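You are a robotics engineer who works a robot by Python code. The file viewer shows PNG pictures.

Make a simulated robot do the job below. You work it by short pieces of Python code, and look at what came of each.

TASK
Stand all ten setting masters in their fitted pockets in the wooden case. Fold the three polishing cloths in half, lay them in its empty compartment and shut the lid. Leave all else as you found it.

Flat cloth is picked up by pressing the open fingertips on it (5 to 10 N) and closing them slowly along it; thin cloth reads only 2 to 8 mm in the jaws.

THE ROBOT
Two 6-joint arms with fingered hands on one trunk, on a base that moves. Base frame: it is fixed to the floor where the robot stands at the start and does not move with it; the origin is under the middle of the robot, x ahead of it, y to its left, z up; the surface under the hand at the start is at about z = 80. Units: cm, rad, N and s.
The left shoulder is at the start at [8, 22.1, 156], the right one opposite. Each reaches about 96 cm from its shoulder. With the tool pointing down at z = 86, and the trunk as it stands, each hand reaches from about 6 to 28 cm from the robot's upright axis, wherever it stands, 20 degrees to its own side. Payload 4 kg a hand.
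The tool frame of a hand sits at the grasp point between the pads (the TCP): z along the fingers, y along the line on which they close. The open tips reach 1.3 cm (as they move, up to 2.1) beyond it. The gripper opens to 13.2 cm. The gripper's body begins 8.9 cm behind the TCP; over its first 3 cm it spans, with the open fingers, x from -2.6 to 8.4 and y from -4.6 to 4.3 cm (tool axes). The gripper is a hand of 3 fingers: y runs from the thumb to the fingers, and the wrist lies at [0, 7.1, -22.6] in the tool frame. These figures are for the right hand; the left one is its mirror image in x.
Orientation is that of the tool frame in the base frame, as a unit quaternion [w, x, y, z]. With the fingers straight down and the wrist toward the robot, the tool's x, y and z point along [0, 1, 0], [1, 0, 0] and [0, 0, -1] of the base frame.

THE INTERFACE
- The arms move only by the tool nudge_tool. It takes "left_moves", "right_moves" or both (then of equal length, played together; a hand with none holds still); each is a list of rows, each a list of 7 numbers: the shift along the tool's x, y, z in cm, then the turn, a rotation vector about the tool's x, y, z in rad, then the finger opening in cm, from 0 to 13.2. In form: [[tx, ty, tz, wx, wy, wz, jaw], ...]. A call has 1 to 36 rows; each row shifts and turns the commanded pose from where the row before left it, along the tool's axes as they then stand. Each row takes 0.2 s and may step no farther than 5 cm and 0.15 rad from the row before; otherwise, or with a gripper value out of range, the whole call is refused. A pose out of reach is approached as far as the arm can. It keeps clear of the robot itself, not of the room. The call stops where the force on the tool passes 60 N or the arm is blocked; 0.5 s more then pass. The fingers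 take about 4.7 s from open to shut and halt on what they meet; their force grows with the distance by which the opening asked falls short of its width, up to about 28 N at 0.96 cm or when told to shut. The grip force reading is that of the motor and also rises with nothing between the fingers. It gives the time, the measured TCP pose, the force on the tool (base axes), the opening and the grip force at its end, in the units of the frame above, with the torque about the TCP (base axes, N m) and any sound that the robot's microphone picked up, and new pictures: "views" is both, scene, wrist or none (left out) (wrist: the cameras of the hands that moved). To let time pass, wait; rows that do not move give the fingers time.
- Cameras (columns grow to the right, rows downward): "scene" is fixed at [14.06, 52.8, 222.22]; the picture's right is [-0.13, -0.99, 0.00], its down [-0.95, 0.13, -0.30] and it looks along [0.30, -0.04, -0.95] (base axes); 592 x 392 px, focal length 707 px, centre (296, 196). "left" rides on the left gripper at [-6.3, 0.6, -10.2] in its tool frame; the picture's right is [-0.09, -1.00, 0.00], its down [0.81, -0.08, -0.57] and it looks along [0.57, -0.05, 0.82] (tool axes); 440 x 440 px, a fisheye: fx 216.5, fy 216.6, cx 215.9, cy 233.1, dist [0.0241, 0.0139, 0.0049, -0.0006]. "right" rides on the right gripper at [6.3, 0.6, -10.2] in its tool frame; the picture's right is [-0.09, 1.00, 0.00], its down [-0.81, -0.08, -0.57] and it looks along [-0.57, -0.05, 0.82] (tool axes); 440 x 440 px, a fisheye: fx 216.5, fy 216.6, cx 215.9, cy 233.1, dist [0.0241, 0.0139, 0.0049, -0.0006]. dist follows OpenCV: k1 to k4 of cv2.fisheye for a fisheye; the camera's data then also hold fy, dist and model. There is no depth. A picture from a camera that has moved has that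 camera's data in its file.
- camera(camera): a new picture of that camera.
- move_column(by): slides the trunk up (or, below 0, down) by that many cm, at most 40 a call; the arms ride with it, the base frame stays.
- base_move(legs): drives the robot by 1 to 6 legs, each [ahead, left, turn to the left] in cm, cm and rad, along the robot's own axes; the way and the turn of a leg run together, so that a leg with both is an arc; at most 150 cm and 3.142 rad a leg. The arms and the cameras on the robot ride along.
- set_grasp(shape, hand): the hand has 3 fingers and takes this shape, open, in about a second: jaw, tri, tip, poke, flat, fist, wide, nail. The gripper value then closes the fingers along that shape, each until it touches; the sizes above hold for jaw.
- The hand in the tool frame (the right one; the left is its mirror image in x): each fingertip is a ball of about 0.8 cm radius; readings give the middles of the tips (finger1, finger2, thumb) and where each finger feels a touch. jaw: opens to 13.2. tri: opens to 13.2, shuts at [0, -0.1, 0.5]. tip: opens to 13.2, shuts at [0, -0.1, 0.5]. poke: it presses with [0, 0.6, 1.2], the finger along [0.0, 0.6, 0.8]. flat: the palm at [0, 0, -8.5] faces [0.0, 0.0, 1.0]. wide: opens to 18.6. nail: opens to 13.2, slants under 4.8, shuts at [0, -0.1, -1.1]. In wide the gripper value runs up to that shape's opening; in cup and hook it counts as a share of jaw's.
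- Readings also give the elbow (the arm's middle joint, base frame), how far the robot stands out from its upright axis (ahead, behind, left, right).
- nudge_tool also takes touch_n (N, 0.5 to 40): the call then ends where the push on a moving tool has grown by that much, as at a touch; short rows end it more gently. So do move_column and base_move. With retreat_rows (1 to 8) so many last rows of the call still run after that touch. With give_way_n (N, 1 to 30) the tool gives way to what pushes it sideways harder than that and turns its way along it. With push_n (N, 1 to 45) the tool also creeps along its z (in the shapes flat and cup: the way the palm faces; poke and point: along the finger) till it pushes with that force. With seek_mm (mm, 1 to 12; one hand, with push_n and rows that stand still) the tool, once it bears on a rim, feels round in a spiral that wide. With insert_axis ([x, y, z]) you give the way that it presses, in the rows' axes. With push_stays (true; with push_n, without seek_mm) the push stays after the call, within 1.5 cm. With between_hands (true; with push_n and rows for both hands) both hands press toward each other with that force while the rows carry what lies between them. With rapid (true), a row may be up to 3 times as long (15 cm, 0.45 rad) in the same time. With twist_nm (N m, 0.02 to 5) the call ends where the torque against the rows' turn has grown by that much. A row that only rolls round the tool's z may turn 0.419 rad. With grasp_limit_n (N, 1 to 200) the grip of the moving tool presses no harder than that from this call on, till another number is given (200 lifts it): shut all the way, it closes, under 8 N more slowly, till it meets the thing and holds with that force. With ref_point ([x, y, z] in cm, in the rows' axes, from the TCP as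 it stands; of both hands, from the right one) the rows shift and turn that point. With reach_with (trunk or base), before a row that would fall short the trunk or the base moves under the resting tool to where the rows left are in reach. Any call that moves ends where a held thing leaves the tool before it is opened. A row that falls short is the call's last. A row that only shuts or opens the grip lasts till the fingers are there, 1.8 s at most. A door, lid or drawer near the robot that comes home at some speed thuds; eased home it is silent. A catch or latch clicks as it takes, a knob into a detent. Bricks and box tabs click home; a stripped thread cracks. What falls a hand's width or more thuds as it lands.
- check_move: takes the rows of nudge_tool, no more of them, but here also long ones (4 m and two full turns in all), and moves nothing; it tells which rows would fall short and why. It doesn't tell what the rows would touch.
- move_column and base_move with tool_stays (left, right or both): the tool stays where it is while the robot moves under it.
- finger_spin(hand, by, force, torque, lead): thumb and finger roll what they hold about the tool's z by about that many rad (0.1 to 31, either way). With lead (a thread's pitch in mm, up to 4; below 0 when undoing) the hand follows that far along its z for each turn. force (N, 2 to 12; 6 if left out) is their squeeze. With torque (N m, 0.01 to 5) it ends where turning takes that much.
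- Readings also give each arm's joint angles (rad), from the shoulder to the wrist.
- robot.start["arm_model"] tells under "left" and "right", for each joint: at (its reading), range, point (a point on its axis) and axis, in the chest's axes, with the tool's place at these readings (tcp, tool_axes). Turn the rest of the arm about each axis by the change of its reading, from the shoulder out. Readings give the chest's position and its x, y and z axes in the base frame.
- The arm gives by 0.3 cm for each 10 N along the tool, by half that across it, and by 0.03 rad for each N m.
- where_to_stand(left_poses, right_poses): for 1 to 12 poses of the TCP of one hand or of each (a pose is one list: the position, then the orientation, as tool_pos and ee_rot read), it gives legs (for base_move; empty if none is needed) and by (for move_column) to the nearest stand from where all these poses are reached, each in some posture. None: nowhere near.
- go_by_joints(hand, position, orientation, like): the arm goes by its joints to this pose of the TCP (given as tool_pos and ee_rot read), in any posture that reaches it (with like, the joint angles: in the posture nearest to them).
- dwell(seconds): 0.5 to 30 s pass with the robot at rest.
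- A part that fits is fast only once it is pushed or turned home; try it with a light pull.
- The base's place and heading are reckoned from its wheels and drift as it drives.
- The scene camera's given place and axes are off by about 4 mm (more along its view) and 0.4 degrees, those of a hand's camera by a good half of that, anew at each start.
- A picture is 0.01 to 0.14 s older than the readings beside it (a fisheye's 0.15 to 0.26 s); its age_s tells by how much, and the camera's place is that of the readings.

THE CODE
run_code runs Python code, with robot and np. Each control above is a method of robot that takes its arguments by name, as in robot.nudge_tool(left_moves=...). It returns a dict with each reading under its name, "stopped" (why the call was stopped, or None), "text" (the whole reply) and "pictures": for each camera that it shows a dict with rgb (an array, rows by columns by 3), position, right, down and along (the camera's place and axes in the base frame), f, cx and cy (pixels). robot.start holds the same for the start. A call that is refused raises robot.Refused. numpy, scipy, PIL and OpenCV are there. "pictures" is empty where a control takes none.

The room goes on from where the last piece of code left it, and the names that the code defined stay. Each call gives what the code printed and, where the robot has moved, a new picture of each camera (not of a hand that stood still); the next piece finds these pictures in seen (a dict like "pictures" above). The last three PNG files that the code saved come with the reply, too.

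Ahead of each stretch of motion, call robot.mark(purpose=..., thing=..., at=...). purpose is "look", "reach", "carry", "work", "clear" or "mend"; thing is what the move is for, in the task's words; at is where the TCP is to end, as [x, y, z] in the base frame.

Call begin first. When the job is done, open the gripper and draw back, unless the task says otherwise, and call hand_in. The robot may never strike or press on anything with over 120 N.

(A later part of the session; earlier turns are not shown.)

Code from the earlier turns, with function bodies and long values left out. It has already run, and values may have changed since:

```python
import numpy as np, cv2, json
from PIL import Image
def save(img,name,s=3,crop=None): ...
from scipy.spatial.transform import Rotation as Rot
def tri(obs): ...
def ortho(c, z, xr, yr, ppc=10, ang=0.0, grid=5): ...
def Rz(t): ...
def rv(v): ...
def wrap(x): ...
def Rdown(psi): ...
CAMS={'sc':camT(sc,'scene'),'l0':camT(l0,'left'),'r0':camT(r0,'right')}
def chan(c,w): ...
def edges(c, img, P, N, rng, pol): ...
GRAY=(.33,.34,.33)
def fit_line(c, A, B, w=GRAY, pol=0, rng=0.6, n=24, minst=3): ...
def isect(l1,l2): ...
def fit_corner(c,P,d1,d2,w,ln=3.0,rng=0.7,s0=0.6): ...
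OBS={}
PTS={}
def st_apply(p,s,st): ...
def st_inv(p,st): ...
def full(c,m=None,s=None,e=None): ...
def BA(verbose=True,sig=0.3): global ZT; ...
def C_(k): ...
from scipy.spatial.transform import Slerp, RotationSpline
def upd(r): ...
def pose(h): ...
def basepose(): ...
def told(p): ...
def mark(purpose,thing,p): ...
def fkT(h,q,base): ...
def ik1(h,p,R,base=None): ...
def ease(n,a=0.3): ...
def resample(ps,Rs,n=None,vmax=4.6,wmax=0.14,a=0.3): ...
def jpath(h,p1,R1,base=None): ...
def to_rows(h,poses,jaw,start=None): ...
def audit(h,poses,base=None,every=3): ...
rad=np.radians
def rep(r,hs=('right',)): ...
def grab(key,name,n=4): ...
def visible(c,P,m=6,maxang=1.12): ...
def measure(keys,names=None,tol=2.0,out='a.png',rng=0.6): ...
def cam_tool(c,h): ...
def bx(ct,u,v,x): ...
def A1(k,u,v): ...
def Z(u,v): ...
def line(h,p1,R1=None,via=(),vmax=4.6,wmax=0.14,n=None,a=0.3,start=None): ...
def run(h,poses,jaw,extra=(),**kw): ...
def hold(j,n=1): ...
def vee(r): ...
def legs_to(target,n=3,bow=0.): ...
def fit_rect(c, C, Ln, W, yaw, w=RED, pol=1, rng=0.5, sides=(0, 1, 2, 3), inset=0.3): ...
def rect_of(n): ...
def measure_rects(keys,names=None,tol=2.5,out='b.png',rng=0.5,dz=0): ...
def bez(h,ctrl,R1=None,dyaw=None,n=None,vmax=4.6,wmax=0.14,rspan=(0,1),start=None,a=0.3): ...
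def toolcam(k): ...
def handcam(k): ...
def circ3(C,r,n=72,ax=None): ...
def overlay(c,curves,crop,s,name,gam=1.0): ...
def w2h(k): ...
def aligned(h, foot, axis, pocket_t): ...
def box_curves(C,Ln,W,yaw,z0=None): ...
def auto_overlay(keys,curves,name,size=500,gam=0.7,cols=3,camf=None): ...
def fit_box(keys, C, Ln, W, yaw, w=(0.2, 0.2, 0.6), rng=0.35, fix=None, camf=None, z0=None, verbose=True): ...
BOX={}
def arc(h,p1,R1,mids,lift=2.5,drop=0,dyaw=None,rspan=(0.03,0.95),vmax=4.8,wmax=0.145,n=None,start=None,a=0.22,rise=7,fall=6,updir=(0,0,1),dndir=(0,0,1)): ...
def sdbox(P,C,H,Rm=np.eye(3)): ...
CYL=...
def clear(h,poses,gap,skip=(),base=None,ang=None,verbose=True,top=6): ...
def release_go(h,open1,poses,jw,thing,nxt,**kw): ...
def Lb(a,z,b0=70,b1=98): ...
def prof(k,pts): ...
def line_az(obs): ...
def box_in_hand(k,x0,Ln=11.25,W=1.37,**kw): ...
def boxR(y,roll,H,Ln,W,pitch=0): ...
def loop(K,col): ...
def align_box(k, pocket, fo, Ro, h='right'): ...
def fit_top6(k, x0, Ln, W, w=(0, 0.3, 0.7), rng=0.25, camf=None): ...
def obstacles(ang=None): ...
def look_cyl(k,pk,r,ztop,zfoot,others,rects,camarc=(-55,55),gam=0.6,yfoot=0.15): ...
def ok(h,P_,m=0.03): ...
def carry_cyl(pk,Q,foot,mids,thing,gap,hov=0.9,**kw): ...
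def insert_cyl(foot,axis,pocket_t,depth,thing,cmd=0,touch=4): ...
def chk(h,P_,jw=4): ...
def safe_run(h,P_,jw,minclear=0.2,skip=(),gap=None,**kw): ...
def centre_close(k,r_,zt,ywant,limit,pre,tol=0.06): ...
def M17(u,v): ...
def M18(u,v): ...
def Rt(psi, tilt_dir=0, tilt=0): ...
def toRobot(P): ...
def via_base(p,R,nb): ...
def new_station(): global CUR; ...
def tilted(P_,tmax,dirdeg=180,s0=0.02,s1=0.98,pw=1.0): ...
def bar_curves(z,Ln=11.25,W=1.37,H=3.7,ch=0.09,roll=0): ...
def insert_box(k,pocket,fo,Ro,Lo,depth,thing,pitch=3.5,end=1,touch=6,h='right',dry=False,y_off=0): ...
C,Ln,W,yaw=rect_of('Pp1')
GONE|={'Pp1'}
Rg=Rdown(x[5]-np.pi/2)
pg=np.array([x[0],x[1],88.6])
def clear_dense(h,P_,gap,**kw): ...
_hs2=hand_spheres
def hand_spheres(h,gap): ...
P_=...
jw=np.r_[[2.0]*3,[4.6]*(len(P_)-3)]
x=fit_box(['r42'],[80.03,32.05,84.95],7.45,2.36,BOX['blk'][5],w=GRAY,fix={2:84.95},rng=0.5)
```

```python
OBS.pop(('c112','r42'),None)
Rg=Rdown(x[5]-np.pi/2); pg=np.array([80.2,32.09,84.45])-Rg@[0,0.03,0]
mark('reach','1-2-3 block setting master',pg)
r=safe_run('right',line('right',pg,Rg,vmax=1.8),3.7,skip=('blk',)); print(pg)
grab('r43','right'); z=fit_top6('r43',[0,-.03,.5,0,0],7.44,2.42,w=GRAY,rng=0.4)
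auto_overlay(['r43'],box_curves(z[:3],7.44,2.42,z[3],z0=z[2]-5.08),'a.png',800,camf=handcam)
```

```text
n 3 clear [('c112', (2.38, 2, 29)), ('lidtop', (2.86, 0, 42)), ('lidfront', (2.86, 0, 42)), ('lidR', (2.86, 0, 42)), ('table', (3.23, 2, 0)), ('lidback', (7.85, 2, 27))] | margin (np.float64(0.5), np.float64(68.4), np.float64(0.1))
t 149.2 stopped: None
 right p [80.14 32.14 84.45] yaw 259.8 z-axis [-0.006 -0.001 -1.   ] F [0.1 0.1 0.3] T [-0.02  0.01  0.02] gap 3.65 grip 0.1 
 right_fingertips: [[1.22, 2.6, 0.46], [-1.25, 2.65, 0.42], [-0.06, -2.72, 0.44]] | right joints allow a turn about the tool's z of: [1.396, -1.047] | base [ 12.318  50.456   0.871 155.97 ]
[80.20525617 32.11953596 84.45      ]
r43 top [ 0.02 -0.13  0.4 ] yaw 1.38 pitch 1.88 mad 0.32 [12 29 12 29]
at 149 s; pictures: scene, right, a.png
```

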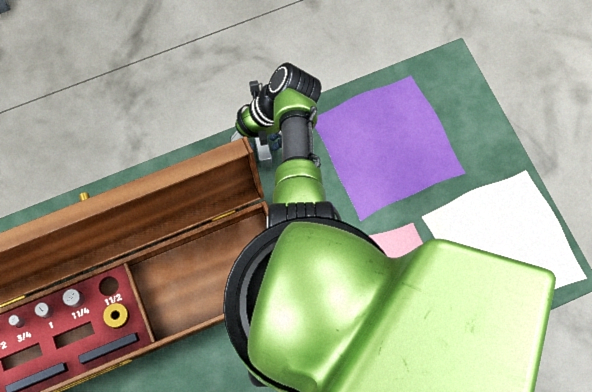

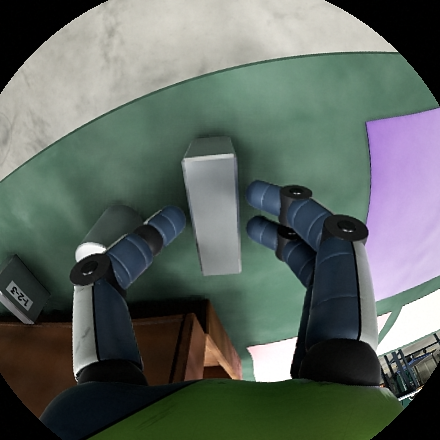

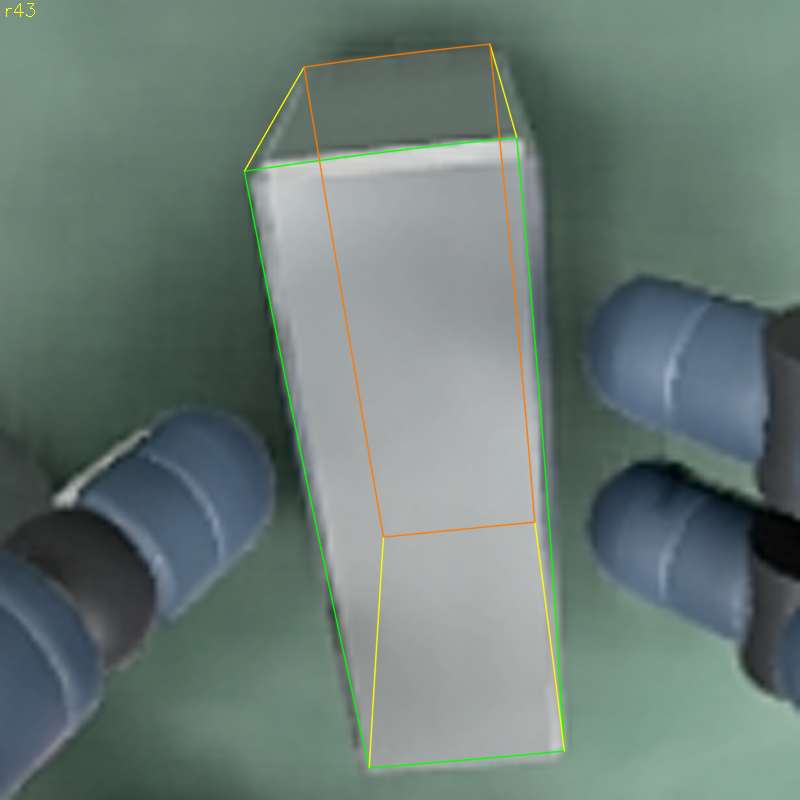

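```python
r=rep(robot.nudge_tool(right_moves=[[0,0.17,0,0,0,0,3.4]]+hold(0,2),grasp_limit_n=26,views='none'))
grab('r44','right')
C,Ln,W,yaw=rect_of('Pb1'); print(C,Ln,W,np.degrees(yaw))
Rp=Rdown(yaw-np.pi/2); pp=C+[0,0,1.0+4.55]-Rp@[0,0.03,0]; held=BOX.pop('blk')
P_=arc('right',pp,Rp,[(76,14,97),(52,16,96),(55,66,94)],lift=3.0,drop=2.6,rise=3,fall=3,dyaw=wrap(yaw-np.pi/2-rad(259.8)),rspan=(0.38,0.97),a=0.28)
clear_dense('right',P_,2.3); print(chk('right',P_)[:200]); print(np.round([[*p,np.degrees(np.arctan2(R[1,1],R[0,1]))] for p,R in P_],1))
```

```text
t 151.4 stopped: None
 right p [80.15 32.01 84.41] yaw 259.8 z-axis [-0.006 -0.001 -1.   ] F [0.4 0.7 0.3] T [-0.02  0.03  0.02] gap 2.25 grip 25.7 
 left_mean force: [-1.42, 0.54, -0.57] | right_mean force: [-0.1, 0.79, 0.38] | right_fingertips: [[1.19, 1.75, 0.54], [-1.22, 1.79, 0.53], [-0.01, -1.91, 0.34]] | right_touch: [[1.2, 1.17, 0.44], [-1.08, 1.25, 0.48], [-0.04, -1.26, 0.26]] | right joints allow a turn about the tool's z of: [1.396, -1.047] | base [ 12.318  50.456   0.871 155.97 ]
[58.23349165 80.61496681 83.08185244] 7.777215147855814 2.7195302487780055 89.8847931238591
n 51 clear [('lidfront', (2.26, 17, 41)), ('lidR', (2.26, 17, 41)), ('c114', (2.79, 50, 12)), ('lidtop', (3.03, 2, 42)), ('bar1', (3.24, 50, 24)), ('c112', (3.29, 0, 27))] | margin (np.float64(0.04), np.float64(67.8), np.float64(0.09))
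every row is in reach
[[ 8.010e+01  3.200e+01  8.540e+01 -1.002e+02]
 [ 8.010e+01  3.200e+01  8.690e+01 -1.002e+02]
 [ 7.980e+01  3.110e+01  8.870e+01 -1.002e+02]
 [ 7.870e+01  2.920e+01  9.010e+01 -1.002e+02]
 [ 7.680e+01  2.710e+01  9.160e+01 -1.002e+02]
 [ 7.360e+01  2.580e+01  9.300e+01 -1.002e+02]
 [ 6.950e+01  2.650e+01  9.400e+01 -1.002e+02]
 [ 6.590e+01  2.950e+01  9.460e+01 -1.002e+02]
 [ 6.330e+01  3.350e+01  9.480e+01 -1.002e+02]
 [ 6.140e+01  3.780e+01  9.490e+01 -9.750e+01]
 [ 6.000e+01  4.200e+01  9.480e+01 -8.930e+01]
 [ 5.910e+01  4.570e+01  9.480e+01 -8.110e+01]
 [ 5.850e+01  4.890e+01  9.470e+01 -7.290e+01]
 [ 5.800e+01  5.210e+01  9.460e+01 -6.460e+01]
 [ 5.770e+01  5.510e+01  9.440e+01 -5.640e+01]
 [ 5.740e+01  5.800e+01  9.430e+01 -4.820e+01]
 [ 5.720e+01  6.100e+01  9.420e+01 -3.990e+01]
 [ 5.710e+01  6.410e+01  9.400e+01 -3.170e+01]
 [ 5.710e+01  6.730e+01  9.380e+01 -2.350e+01]
 [ 5.720e+01  7.050e+01  9.360e+01 -1.600e+01]
 [ 5.740e+01  7.350e+01  9.330e+01 -9.500e+00]
 [ 5.760e+01  7.650e+01  9.290e+01 -3.900e+00]
 [ 5.800e+01  7.910e+01  9.240e+01 -1.000e-01]
 [ 5.820e+01  8.060e+01  9.120e+01 -1.000e-01]
 [ 5.820e+01  8.060e+01  8.960e+01 -1.000e-01]
 [ 5.820e+01  8.060e+01  8.860e+01 -1.000e-01]]
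at 151 s; pictures: scene, right
```

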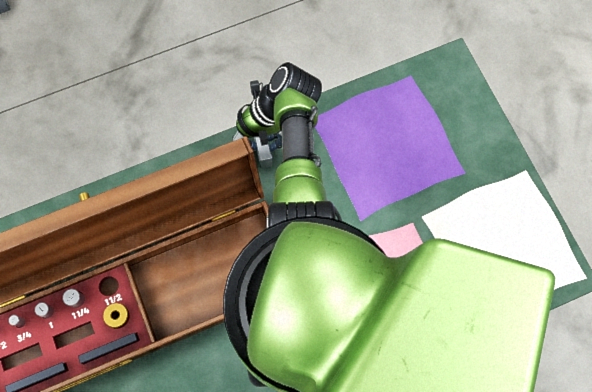

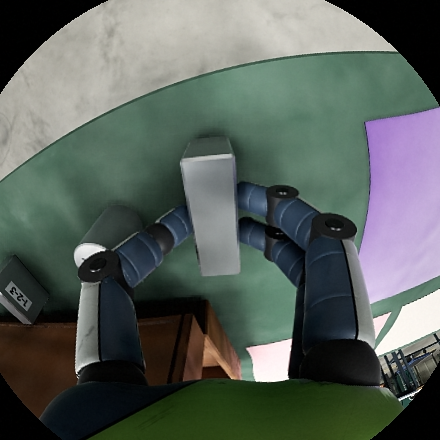

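```python
P_=arc('right',pp,Rp,[(76,13,96),(50,15,95),(56,66,93)],lift=3.0,drop=2.6,rise=3,fall=3,dyaw=wrap(yaw-np.pi/2-rad(259.8)),rspan=(0.38,0.97),a=0.28)
mark('carry','1-2-3 block setting master',pp)
r=safe_run('right',P_,0,gap=2.3,minclear=2); print(pp)
grab('r45','right'); save(CAMS['r45']['rgb'],'c.png',3)
measure_rects(['r45'],['Pb2'],tol=5,rng=0.5); measure(['r45'],['P112'],tol=5,out=None); BA([])
```

```text
n 26 clear [('lidfront', (2.43, 9, 41)), ('lidR', (2.43, 9, 41)), ('c114', (2.79, 25, 12)), ('lidtop', (3.03, 1, 42)), ('bar1', (3.24, 25, 24)), ('c112', (3.29, 0, 27))] | margin (np.float64(0.05), np.float64(67.8), np.float64(0.16))
t 157.5 stopped: None
 right p [58.09 80.66 88.75] yaw 359.8 z-axis [ 0.009  0.002 -1.   ] F [ 0.3  0.  -7.1] T [-0.02  0.04  0.02] gap 2.25 grip 25.9 
 right_fingertips: [[1.19, 1.75, 0.54], [-1.22, 1.79, 0.53], [-0.01, -1.91, 0.34]] | right_touch: [[1.17, 1.22, 0.53], [-1.08, 1.22, 0.54], [0.04, -1.3, 0.26]] | right joints allow a turn about the tool's z of: [1.92, -4.014] | base [ 12.318  50.456   0.871 155.97 ]
[58.20349171 80.61502713 88.63185244]
ZT 79.86 +- 0.14 {0: array([0., 0., 0.]), 1: array([-0.2081,  1.0563,  0.0123]), 2: array([-0.1511,  1.0784,  0.0153])}
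scene [ 0.23 -0.06  0.32] [-0.0035  0.0016  0.003 ] +- [0.24 0.24 0.14]
left [0.08 0.07 0.01] [ 0.0011 -0.     -0.0005] +- [0.08 0.09 0.11]
right [0.11 0.04 0.01] [-0.001  -0.0009  0.0017] +- [0.03 0.08 0.11]
rms {'l0': 0.15, 'l1': 0.18, 'r0': 0.12, 'r1': 0.13, 'r10': 0.29, 'r13': 0.2, 'r14': 0.06, 'r16': 0.06, 'r17': 0.17, 'r2': 0.13, 'r20': 0.06, 'r21': 0.05, 'r24': 0.09, 'r26': 0.1, 'r27': 0.07, 'r28': 0.06, 'r29': 0.08, 'r3': 0.21, 'r31': 0.06, 'r32': 0.04, 'r34': 0.2, 'r36': 0.2, 'r37': 0.2, 'r39': 0.07, 'r41': 0.07, 'r42': 0.24, 'r45': 0.15, 'r6': 0.08, 'r7': 0.08, 'r8': 0.06, 'r9': 0.21, 'sc': 0.14, 'sc1': 0.14, 'sc6': 0.15}
at 158 s; pictures: scene, right, c.png, b.png
```

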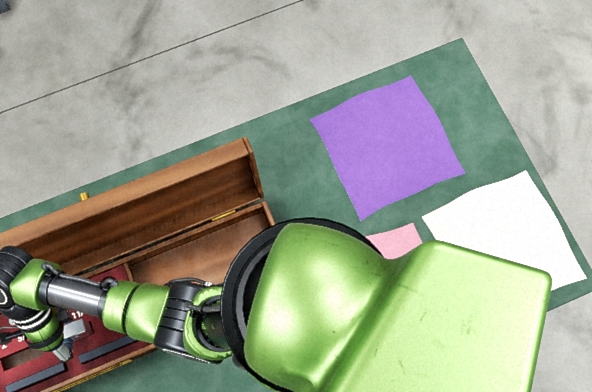

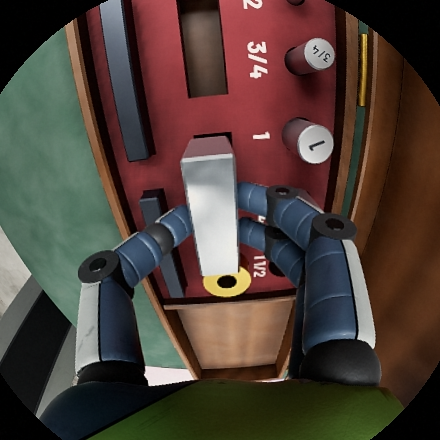

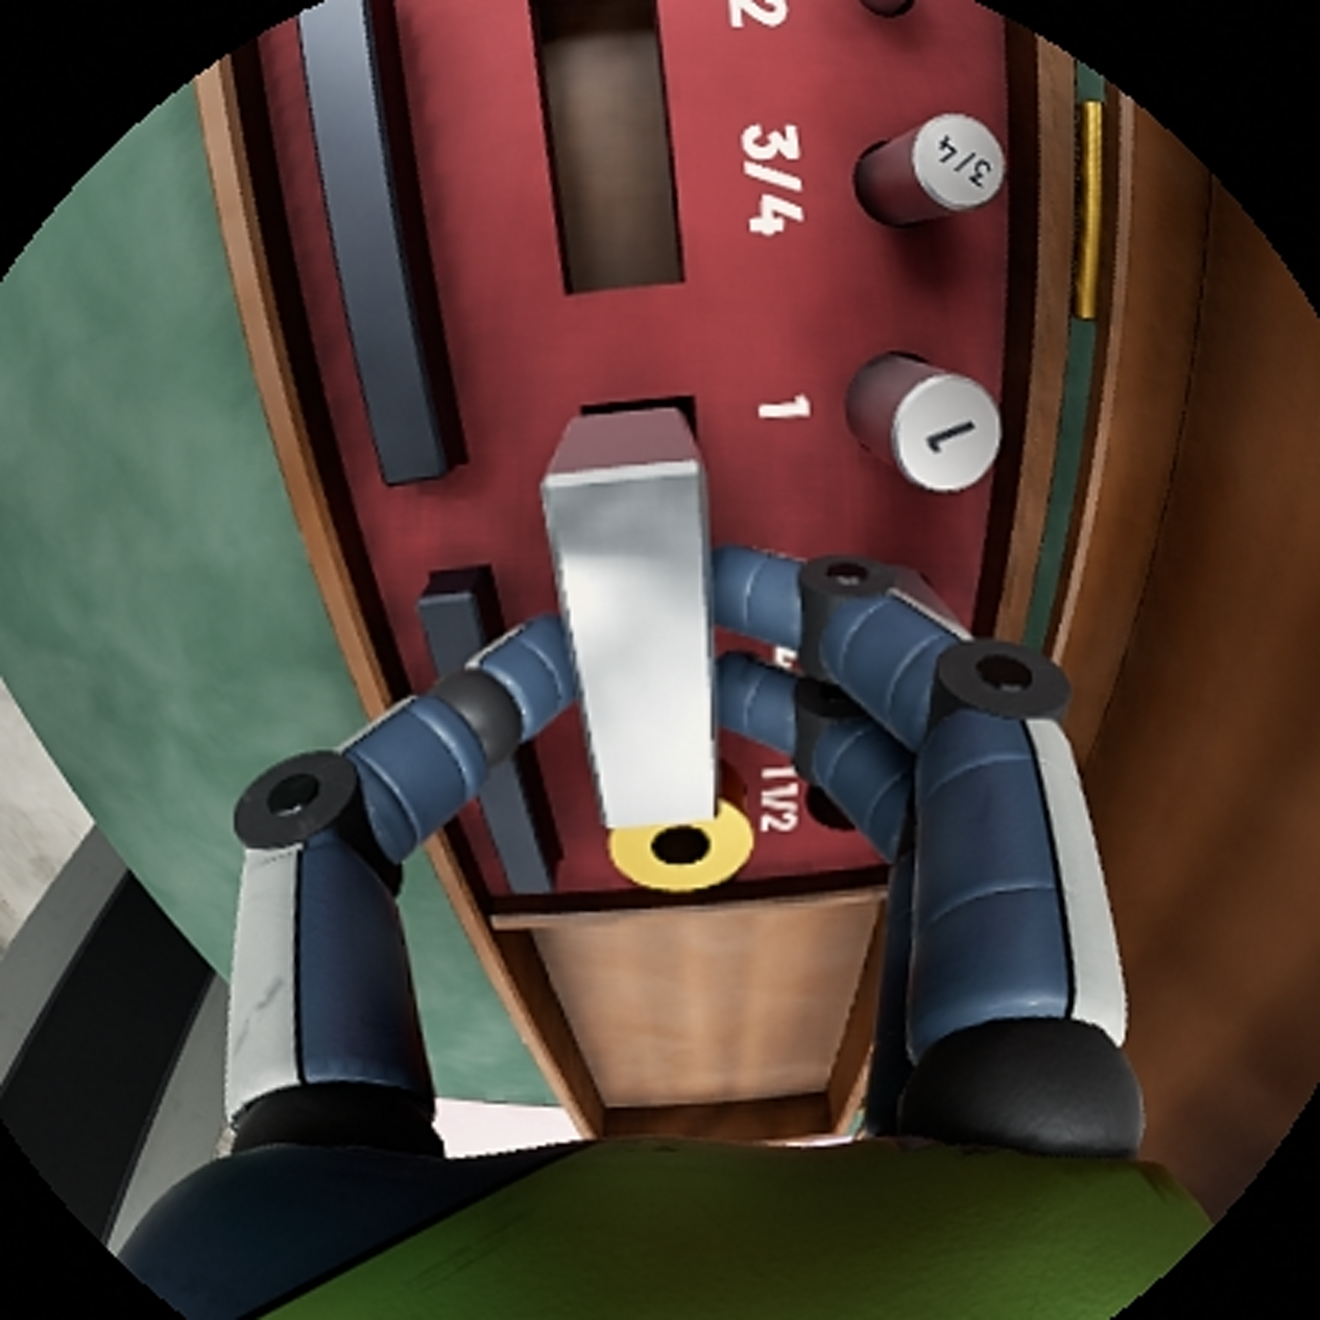

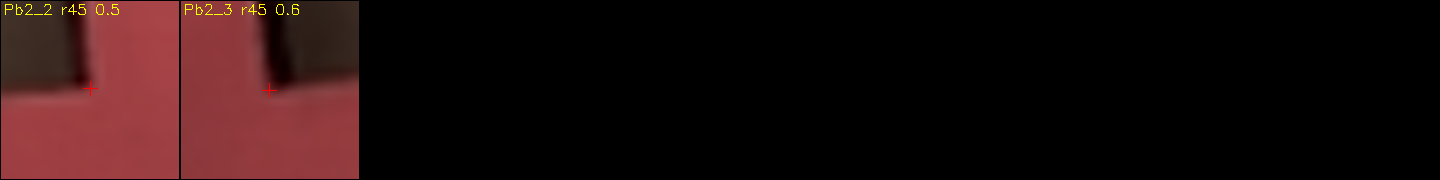

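```python
hc=handcam('r45'); f2,M=w2h('r45'); K=np.array([f2(PTS['Pb1_%d'%i]) for i in range(4)]); print(K.round(2),K.mean(0).round(3)); d=(K[0]+K[1]-K[2]-K[3]); print('slot yaw',np.degrees(np.arctan2(d[1],d[0])))
def blk_curves(top,yaw,roll,pitch):
    Rm=Rz(yaw)@rv([0,pitch,0])@rv([roll,0,0]); s=((1,1),(1,-1),(-1,-1),(-1,1)); top=np.array(top,float)
    return loop([top+Rm@[sx*3.81,sy*1.27,-0.12] for sx,sy in s],(0,255,0))+loop([top+Rm@[sx*3.81,sy*1.27,-4.96] for sx,sy in s],(255,255,0)),top+Rm@[0,0,-5.08],Rm
cv,fo,Ro=blk_curves([0.0,-0.08,0.5],rad(0.3),0.0,0)
cv=cv+loop(K,(0,255,255))
def two(hc,cv,c1,c2,name='a.png',s=11):
    Image.fromarray(np.vstack([np.hstack([overlay(hc,c_,np.array(c1),s,None,0.6),overlay(hc,c_,np.array(c2),s,None,0.9)]) for c_ in(cv,[])])).save(name)
two(hc,cv,[174,124,244,176],[185,235,255,287])
```

```text
[[ 3.84  1.13 -5.65]
 [ 3.85 -1.59 -5.68]
 [-3.93 -1.59 -5.67]
 [-3.93  1.13 -5.65]] [-0.043 -0.23  -5.664]
slot yaw 0.040681097740444115
at 158 s; pictures: a.png
```

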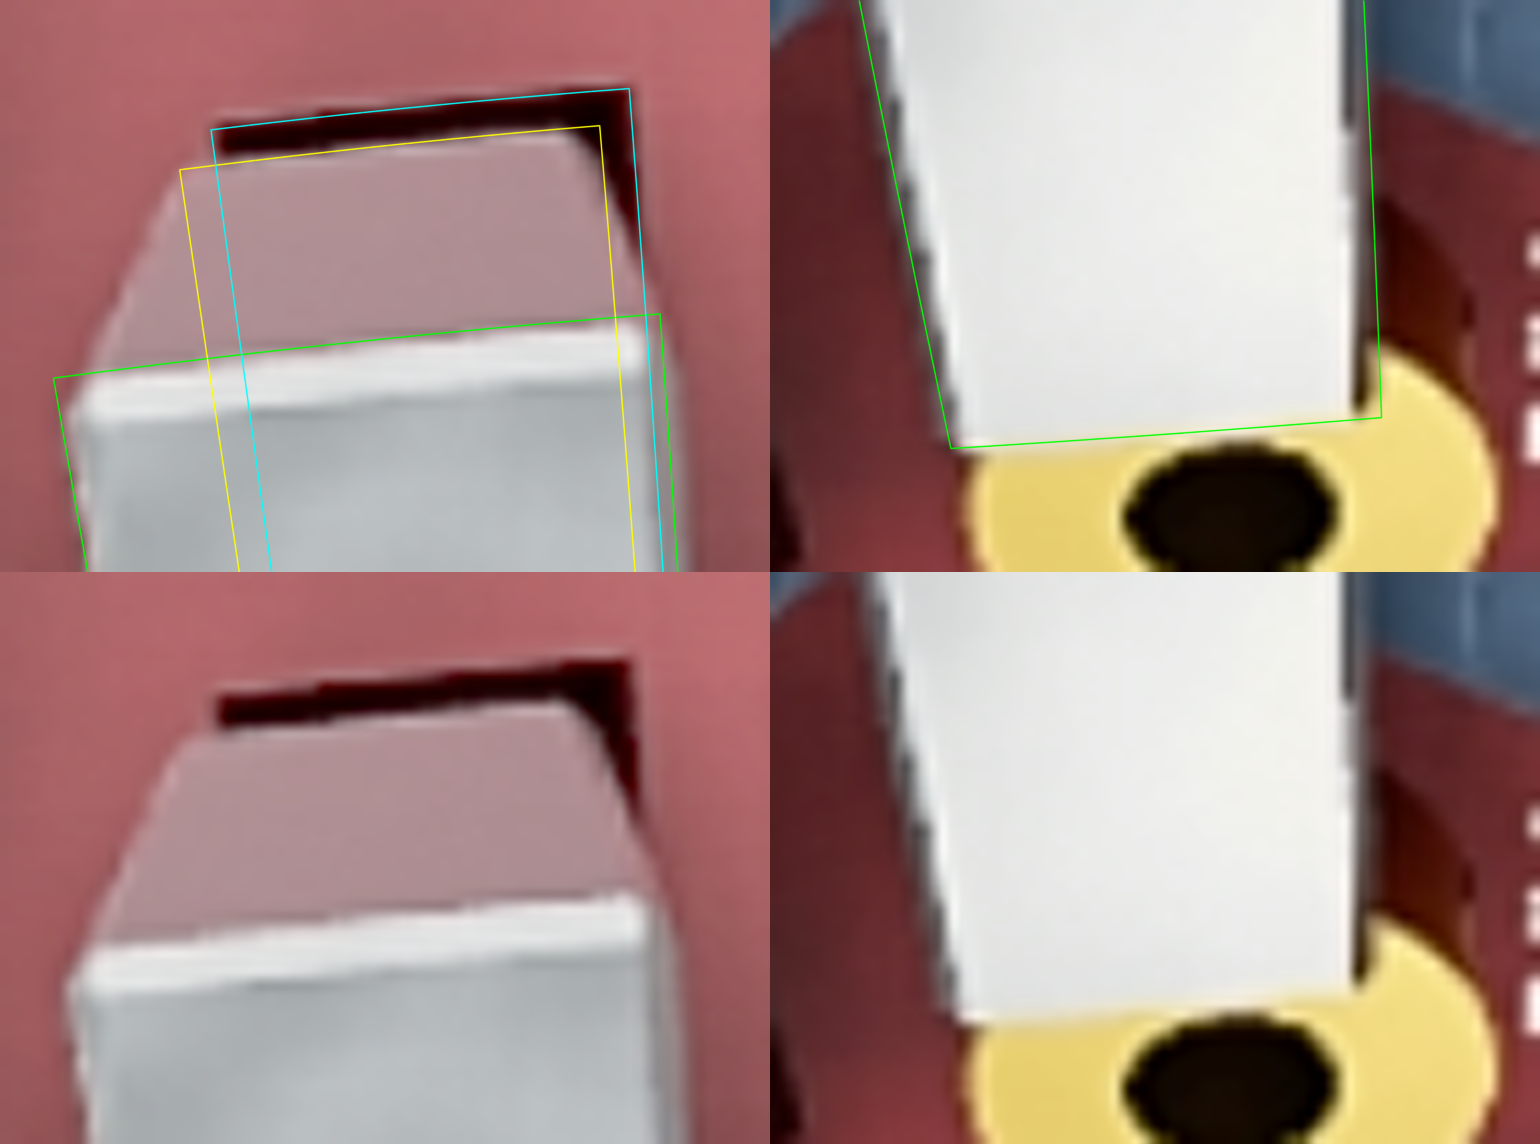

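```python
cv,fo,Ro=blk_curves([-0.01,-0.07,0.5],rad(-0.4),0.017,0); print(fo)
seq=insert_box('r45','Pb1',fo,Ro,7.62,1.75,'',pitch=4.5,dry=True); clear('right',seq,2.3); t=chk('right',seq); print(t)
if t.startswith('every'):
    r=insert_box('r45','Pb1',fo,Ro,7.62,1.75,'1-2-3 block setting master',pitch=4.5)
    grab('r46','right'); save(CAMS['r46']['rgb'],'a.png',5,(140,80,300,320))
```

```text
[-0.00939713  0.01635374 -4.57926596]
n 15 clear [('c114', (1.49, 14, 15)), ('insert', (1.5, 14, 24)), ('bar1', (1.64, 14, 25)), ('c1', (2.13, 14, 3)), ('lidfront', (2.26, 14, 48)), ('bar2', (2.99, 14, 25))] | margin (np.float64(0.2), np.float64(68.3), np.float64(0.07))
every row is in reach
t 161.0 stopped: None
 right p [58.42 80.63 85.9 ] yaw 0.4 z-axis [ 0.014  0.001 -1.   ] F [-0.5  0.  -6.9] T [ 0.01 -0.05  0.  ] gap 2.25 grip 26.3 
 right_fingertips: [[1.19, 1.75, 0.54], [-1.22, 1.79, 0.53], [-0.01, -1.91, 0.34]] | right_touch: [[1.2, 1.19, 0.43], [-1.08, 1.2, 0.47], [0.0, -1.32, 0.34]] | right joints allow a turn about the tool's z of: [1.92, -4.014] | base [ 12.306  50.434   0.871 155.97 ]
[58.29956292 80.60644692 85.91747513]
at 161 s; pictures: scene, right, a.png
```

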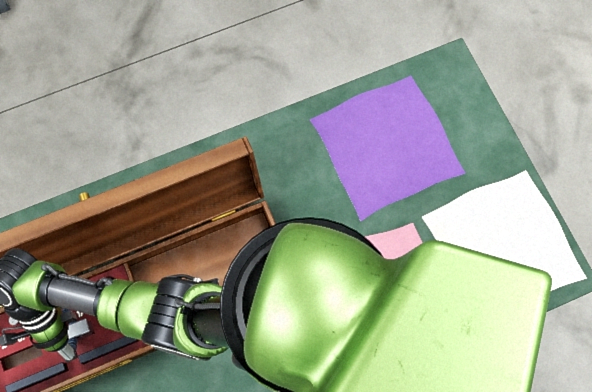

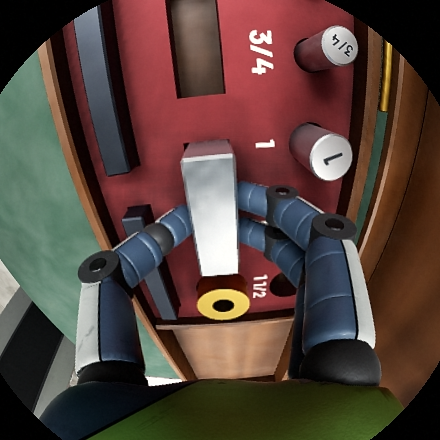

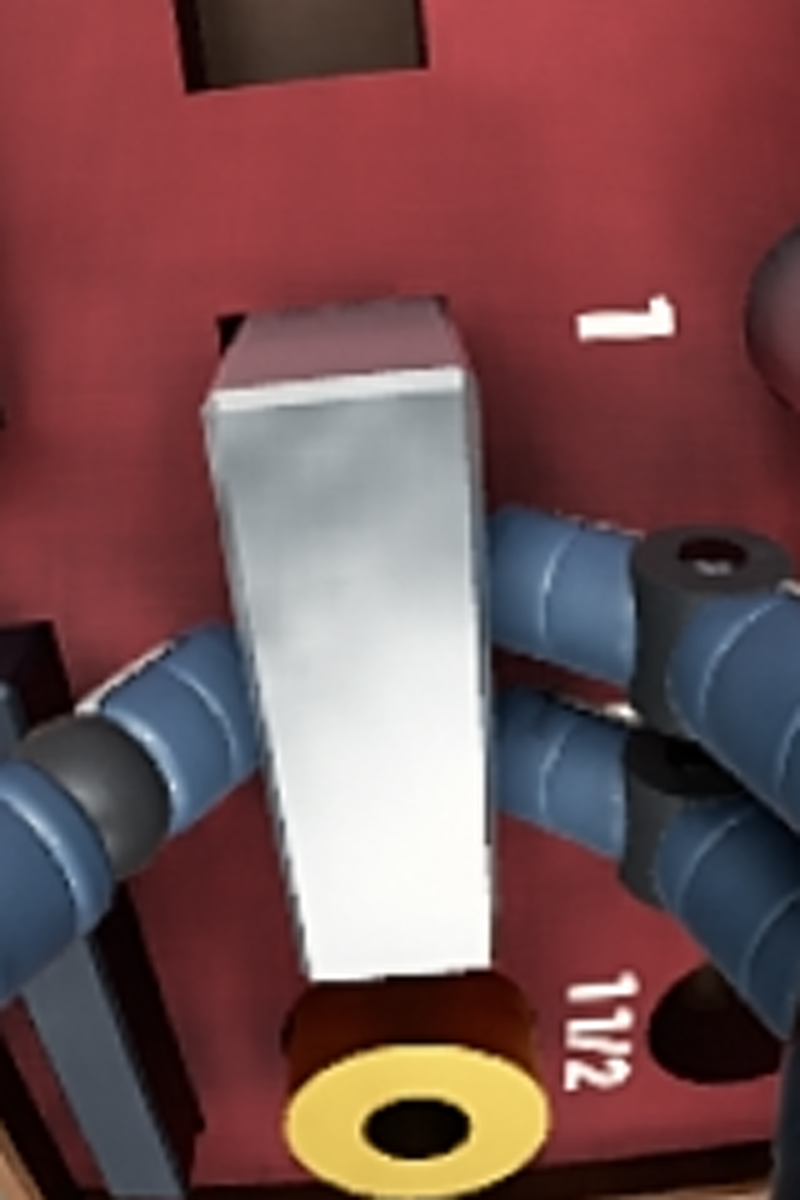

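```python
mark('clear','1-2-3 block setting master',pose('right')[0])
r=rep(robot.nudge_tool(right_moves=hold(3.1,1),views='none'))
BOX['blk']=np.array([58.23,80.62,86.2,7.62,2.54,rad(90)]); GONE|={'Pb1'}; CYL['c112']=(*PTS['c112'][:2],1.9,85)
print('lid back bottom R',tri([A1('r42',556,820),A1('r24',742,891),A1('r17',1129,703)]))
print('lid rim bottom R',tri([A1('r42',581,821),A1('r24',826,860),A1('r17',1226,655)]))
print('lid top',tri([A1('sc',760,455),A1('l1',1003,410)]),tri([A1('sc',738,410),A1('l1',1041,457)]))
c=C_('sc6'); save(c['rgb'],'a.png',24,(72,184,100,208))
ob=obstacles(); 
for n in('lidtop','lidfront'): 
    c_,hh,Rm=ob[n]; print(n,[(c_+Rm@[sx*hh[0],0,sz*hh[2]])[[0,2]].round(1) for sx in(-1,1) for sz in(-1,1)])
for ps in(275,285,295,305,315):
    print(ps,end=' '); clear('right',[(np.array([79.4,40.38,z]),Rt(ps)) for z in(84.5,86,88.2)],5,skip=('c112','table'),top=3)
for ps in(230,240,250):
    print(ps,end=' '); clear('right',[(np.array([64.6,71.3,z]),Rt(ps)) for z in(85.9,88.5,92)],3.8,skip=('insert',),top=5)
```

```text
t 162.3 stopped: None
 right p [58.42 80.62 85.9 ] yaw 0.4 z-axis [ 0.014  0.001 -1.   ] F [-0.1  0.   0.2] T [-0.02 -0.03  0.01] gap 3.15 grip 0.1 
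 left_mean force: [-0.98, 0.6, -0.59] | right_mean force: [-0.16, -0.15, -2.2] | right_fingertips: [[1.2, 2.32, 0.54], [-1.26, 2.29, 0.49], [0.03, -2.43, 0.48]] | right joints allow a turn about the tool's z of: [1.92, -4.014] | base [ 12.306  50.434   0.871 155.97 ]
lid back bottom R (array([72.16, 36.73, 84.12]), array([0.19, 0.17, 0.25]))
lid rim bottom R (array([69.2 , 37.26, 83.52]), array([1.69, 0.61, 1.35]))
lid top (array([ 71.76,  36.16, 103.86]), array([0., 0.])) (array([ 75.12,  36.24, 103.41]), array([0., 0.]))
lidtop [array([ 74.2, 103.4]), array([ 75.2, 103.2]), array([70.9, 84.7]), array([71.9, 84.5])]
lidfront [array([ 71.7, 103.8]), array([ 75.2, 103.2]), array([ 71.5, 102.8]), array([ 75. , 102.2])]
275 n 3 clear [('lidtop', (0.43, 2, 42)), ('lidfront', (0.43, 2, 42)), ('lidR', (0.6, 1, 43))] | margin (np.float64(0.4), np.float64(67.5), np.float64(0.1))
285 n 3 clear [('lidtop', (0.43, 2, 42)), ('lidfront', (0.43, 2, 42)), ('lidR', (1.0, 1, 43))] | margin (np.float64(0.32), np.float64(68.3), np.float64(0.11))
295 n 3 clear [('lidtop', (0.43, 2, 42)), ('lidfront', (0.43, 2, 42)), ('lidR', (1.36, 2, 42))] | margin (np.float64(0.25), np.float64(69.0), np.float64(0.12))
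305 n 3 clear [('lidtop', (0.43, 2, 42)), ('lidfront', (0.43, 2, 42)), ('lidR', (1.36, 2, 42))] | margin (np.float64(0.18), np.float64(69.7), np.float64(0.12))
315 n 3 clear [('lidtop', (0.43, 2, 42)), ('lidfront', (0.43, 2, 42)), ('lidR', (1.36, 2, 42))] | margin (np.float64(0.13), np.float64(70.3), np.float64(0.13))
230 n 3 clear [('lidfront', (0.37, 2, 41)), ('back', (0.41, 0, 24)), ('div', (0.54, 0, 0)), ('ring', (1.07, 0, 12)), ('lidback', (1.16, 0, 26))] | margin (np.float64(0.03), np.float64(58.9), np.float64(0.12))
240 n 3 clear [('lidfront', (-0.37, 2, 41)), ('div', (0.45, 0, 0)), ('back', (0.75, 0, 24)), ('lidtop', (1.06, 0, 41)), ('ring', (1.49, 0, 12))] | margin (np.float64(0.29), np.float64(59.1), np.float64(0.12))
250 n 3 clear [('lidfront', (-0.95, 2, 41)), ('div', (0.44, 0, 0)), ('lidtop', (0.49, 0, 41)), ('back', (1.14, 0, 24)), ('c114', (1.44, 0, 26))] | margin (np.float64(0.53), np.float64(59.4), np.float64(0.12))
at 162 s; pictures: scene, right, a.png
```

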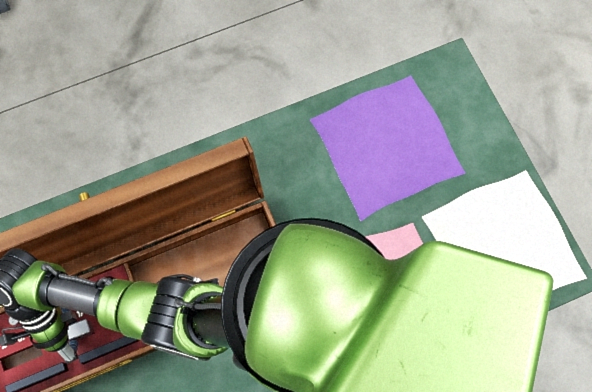

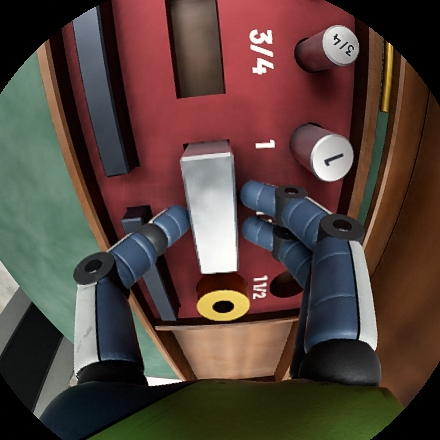

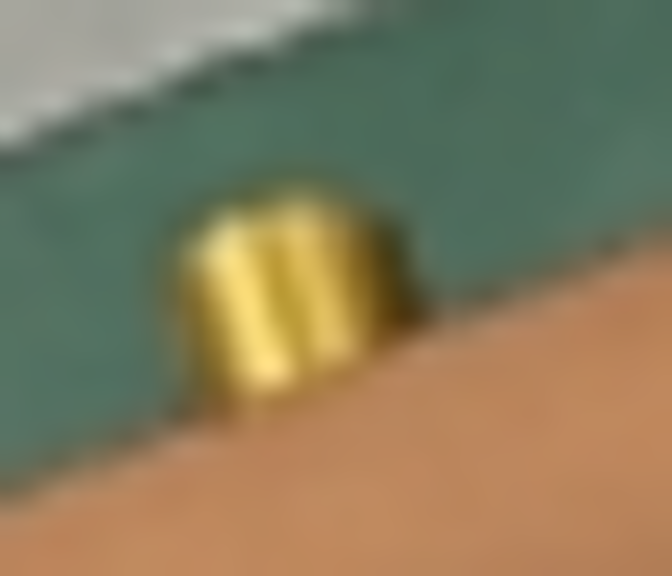

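```python
import inspect
print(pose('right')); print(pose('left')); print(basepose())
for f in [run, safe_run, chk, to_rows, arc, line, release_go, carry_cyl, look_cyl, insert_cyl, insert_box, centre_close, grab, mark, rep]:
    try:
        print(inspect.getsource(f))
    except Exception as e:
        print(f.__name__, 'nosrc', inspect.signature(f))
print(BOX, CYL)
```

```text
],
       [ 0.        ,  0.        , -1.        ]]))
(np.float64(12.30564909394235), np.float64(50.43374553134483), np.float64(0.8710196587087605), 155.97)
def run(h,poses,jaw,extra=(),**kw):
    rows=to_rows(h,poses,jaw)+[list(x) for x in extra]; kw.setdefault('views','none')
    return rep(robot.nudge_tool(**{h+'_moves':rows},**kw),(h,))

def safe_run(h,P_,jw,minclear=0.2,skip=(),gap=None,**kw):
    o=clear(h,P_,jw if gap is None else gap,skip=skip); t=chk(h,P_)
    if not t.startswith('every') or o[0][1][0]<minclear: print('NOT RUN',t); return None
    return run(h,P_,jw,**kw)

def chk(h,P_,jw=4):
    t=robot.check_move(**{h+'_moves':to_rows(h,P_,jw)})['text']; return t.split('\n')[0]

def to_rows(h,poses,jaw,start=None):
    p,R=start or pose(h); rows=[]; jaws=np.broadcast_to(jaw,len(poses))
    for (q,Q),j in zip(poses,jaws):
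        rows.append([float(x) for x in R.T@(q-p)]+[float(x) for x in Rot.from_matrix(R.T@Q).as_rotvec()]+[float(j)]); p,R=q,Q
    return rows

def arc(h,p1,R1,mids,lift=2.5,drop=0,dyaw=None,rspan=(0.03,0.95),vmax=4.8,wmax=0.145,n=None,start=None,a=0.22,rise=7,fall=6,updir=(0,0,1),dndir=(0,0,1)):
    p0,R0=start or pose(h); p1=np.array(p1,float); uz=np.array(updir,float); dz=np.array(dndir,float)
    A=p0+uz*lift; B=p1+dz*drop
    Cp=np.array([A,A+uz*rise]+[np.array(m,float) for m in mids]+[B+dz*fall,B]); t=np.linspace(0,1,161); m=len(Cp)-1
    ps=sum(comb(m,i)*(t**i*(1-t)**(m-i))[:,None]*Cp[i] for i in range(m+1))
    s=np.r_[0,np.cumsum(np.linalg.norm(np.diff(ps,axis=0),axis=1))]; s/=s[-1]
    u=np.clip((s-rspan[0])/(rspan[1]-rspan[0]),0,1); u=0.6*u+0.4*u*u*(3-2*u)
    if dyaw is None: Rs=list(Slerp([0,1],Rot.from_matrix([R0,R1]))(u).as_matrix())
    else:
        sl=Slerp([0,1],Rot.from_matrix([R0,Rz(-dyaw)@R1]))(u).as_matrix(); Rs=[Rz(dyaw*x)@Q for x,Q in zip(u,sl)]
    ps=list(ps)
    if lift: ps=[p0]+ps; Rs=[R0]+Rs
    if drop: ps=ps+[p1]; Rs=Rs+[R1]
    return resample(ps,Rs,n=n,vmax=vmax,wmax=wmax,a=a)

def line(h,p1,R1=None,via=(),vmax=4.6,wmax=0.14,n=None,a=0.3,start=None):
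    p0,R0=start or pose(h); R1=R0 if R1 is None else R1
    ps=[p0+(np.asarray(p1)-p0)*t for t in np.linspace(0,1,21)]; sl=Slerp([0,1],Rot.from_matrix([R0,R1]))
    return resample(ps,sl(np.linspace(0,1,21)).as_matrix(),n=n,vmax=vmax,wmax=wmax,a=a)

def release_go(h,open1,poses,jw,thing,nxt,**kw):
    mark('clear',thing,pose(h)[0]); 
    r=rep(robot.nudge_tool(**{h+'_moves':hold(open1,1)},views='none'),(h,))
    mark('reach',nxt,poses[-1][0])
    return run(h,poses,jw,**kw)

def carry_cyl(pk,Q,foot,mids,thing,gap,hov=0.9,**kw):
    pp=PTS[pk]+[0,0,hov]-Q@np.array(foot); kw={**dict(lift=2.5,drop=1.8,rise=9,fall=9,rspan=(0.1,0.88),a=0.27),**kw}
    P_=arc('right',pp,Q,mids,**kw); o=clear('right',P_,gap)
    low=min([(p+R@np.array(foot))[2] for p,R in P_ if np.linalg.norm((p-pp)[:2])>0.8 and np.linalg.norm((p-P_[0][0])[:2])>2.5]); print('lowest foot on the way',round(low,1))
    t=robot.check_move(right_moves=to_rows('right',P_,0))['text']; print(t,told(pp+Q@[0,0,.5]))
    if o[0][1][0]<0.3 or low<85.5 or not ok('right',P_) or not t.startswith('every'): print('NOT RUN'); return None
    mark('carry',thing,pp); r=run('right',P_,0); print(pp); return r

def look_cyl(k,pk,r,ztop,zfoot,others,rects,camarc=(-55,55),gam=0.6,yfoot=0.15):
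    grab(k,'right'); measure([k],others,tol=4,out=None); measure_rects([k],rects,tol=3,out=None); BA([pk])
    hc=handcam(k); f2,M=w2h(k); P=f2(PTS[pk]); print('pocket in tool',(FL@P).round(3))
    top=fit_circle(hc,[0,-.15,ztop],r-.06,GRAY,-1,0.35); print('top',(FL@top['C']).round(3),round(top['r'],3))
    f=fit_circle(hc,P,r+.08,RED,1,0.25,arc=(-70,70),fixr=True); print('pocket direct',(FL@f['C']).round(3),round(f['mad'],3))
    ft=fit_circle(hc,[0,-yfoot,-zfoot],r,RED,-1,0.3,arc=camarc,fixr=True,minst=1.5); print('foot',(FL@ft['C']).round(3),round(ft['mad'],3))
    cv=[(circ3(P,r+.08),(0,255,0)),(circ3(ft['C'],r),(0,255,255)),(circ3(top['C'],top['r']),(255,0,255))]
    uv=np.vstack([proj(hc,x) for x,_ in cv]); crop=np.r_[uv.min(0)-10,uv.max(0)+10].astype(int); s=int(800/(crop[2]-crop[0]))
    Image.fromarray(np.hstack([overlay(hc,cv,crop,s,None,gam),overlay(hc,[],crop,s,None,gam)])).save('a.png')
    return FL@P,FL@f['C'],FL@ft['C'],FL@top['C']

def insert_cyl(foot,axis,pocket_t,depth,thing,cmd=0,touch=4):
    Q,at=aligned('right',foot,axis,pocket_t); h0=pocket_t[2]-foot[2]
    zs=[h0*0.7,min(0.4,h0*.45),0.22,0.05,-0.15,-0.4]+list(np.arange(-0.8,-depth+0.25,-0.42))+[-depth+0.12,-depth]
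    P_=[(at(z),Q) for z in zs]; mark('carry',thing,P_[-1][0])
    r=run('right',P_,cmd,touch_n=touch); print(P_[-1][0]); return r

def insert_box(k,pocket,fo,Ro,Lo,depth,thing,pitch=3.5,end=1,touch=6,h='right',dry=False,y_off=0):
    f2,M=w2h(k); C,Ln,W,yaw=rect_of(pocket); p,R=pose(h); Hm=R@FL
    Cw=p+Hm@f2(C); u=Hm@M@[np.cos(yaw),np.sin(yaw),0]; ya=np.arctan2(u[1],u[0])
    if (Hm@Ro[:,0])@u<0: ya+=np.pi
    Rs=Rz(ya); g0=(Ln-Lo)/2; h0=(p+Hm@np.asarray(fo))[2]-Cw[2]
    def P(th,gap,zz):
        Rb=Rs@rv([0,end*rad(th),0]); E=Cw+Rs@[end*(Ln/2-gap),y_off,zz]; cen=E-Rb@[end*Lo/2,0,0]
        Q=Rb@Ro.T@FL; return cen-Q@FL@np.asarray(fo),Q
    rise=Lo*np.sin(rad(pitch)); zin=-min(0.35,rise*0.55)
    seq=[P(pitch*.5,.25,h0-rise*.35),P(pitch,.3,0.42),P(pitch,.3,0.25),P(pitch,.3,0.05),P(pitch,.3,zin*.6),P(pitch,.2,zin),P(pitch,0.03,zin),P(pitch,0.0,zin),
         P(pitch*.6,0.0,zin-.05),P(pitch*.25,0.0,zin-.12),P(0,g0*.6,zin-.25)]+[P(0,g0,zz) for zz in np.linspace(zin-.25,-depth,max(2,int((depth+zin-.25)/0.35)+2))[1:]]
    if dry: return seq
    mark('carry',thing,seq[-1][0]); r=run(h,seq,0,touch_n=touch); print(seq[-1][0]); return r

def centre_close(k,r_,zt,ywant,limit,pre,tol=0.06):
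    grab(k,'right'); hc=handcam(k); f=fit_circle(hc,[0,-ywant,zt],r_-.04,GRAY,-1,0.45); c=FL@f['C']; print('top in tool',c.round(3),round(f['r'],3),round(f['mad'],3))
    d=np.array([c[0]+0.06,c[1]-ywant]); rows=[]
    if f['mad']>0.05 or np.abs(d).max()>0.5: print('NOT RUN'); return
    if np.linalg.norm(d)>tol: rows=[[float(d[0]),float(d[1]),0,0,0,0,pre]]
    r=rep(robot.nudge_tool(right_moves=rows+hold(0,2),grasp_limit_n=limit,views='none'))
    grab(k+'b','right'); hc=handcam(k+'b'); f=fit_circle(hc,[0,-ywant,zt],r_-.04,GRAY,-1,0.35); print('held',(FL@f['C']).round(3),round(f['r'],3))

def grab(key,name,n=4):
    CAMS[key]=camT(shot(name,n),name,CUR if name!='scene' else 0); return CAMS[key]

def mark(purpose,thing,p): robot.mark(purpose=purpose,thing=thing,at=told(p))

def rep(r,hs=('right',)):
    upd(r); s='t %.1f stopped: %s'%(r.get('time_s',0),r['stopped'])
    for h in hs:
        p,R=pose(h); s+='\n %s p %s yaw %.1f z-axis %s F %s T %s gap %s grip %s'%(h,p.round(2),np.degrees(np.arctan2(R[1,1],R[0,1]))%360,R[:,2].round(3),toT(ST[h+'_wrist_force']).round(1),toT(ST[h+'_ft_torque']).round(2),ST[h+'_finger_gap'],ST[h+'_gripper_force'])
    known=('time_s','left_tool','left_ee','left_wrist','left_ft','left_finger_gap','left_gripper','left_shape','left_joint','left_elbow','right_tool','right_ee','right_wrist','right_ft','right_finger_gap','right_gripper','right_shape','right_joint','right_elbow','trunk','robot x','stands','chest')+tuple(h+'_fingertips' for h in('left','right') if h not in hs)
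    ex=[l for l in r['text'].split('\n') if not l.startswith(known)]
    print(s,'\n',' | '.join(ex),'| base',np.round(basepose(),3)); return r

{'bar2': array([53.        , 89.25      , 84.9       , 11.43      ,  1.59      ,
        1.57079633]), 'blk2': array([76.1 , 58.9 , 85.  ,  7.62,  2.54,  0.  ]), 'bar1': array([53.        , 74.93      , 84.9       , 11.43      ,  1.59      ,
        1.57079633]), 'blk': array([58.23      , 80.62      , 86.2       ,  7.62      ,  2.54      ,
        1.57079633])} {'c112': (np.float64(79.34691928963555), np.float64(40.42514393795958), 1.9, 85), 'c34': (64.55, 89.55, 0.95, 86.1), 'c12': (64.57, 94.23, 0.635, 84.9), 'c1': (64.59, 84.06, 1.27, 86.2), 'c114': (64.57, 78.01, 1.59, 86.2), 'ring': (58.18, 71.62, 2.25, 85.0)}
at 162 s; pictures: none, as the robot has not moved
```

```python
print(pose('right')); print(pose('left')); print(basepose())
```

```text
(array([58.4184355 , 80.61575059, 85.9       ]), array([[-7.01707277e-03,  9.99871922e-01,  1.43840244e-02],
       [ 9.99974915e-01,  7.00247361e-03,  1.06507036e-03],
       [ 9.64210198e-04,  1.43911373e-02, -9.99895977e-01]]))
(array([ 15.76255158, 116.24644055, 120.06      ]), array([[ 0.99326781,  0.11584065,  0.        ],
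       [ 0.11584065, -0.99326781,  0.        ],
       [ 0.        ,  0.        , -1.        ]]))
(np.float64(12.30564909394235), np.float64(50.43374553134483), np.float64(0.8710196587087605), 155.97)
at 162 s; pictures: none, as the robot has not moved
```

```python
grab('s50','scene'); grab('r47','right')
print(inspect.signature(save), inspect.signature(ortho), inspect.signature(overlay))
Image.fromarray(np.clip(CAMS['s50']['rgb'],0,255).astype(np.uint8)).resize((1184,784),Image.LANCZOS).save('a.png')
Image.fromarray(np.clip(CAMS['r47']['rgb'],0,255).astype(np.uint8)).resize((880,880),Image.LANCZOS).save('b.png')
```

```text
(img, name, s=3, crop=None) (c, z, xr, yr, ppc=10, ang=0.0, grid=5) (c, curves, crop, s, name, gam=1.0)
at 162 s; pictures: a.png, b.png
```

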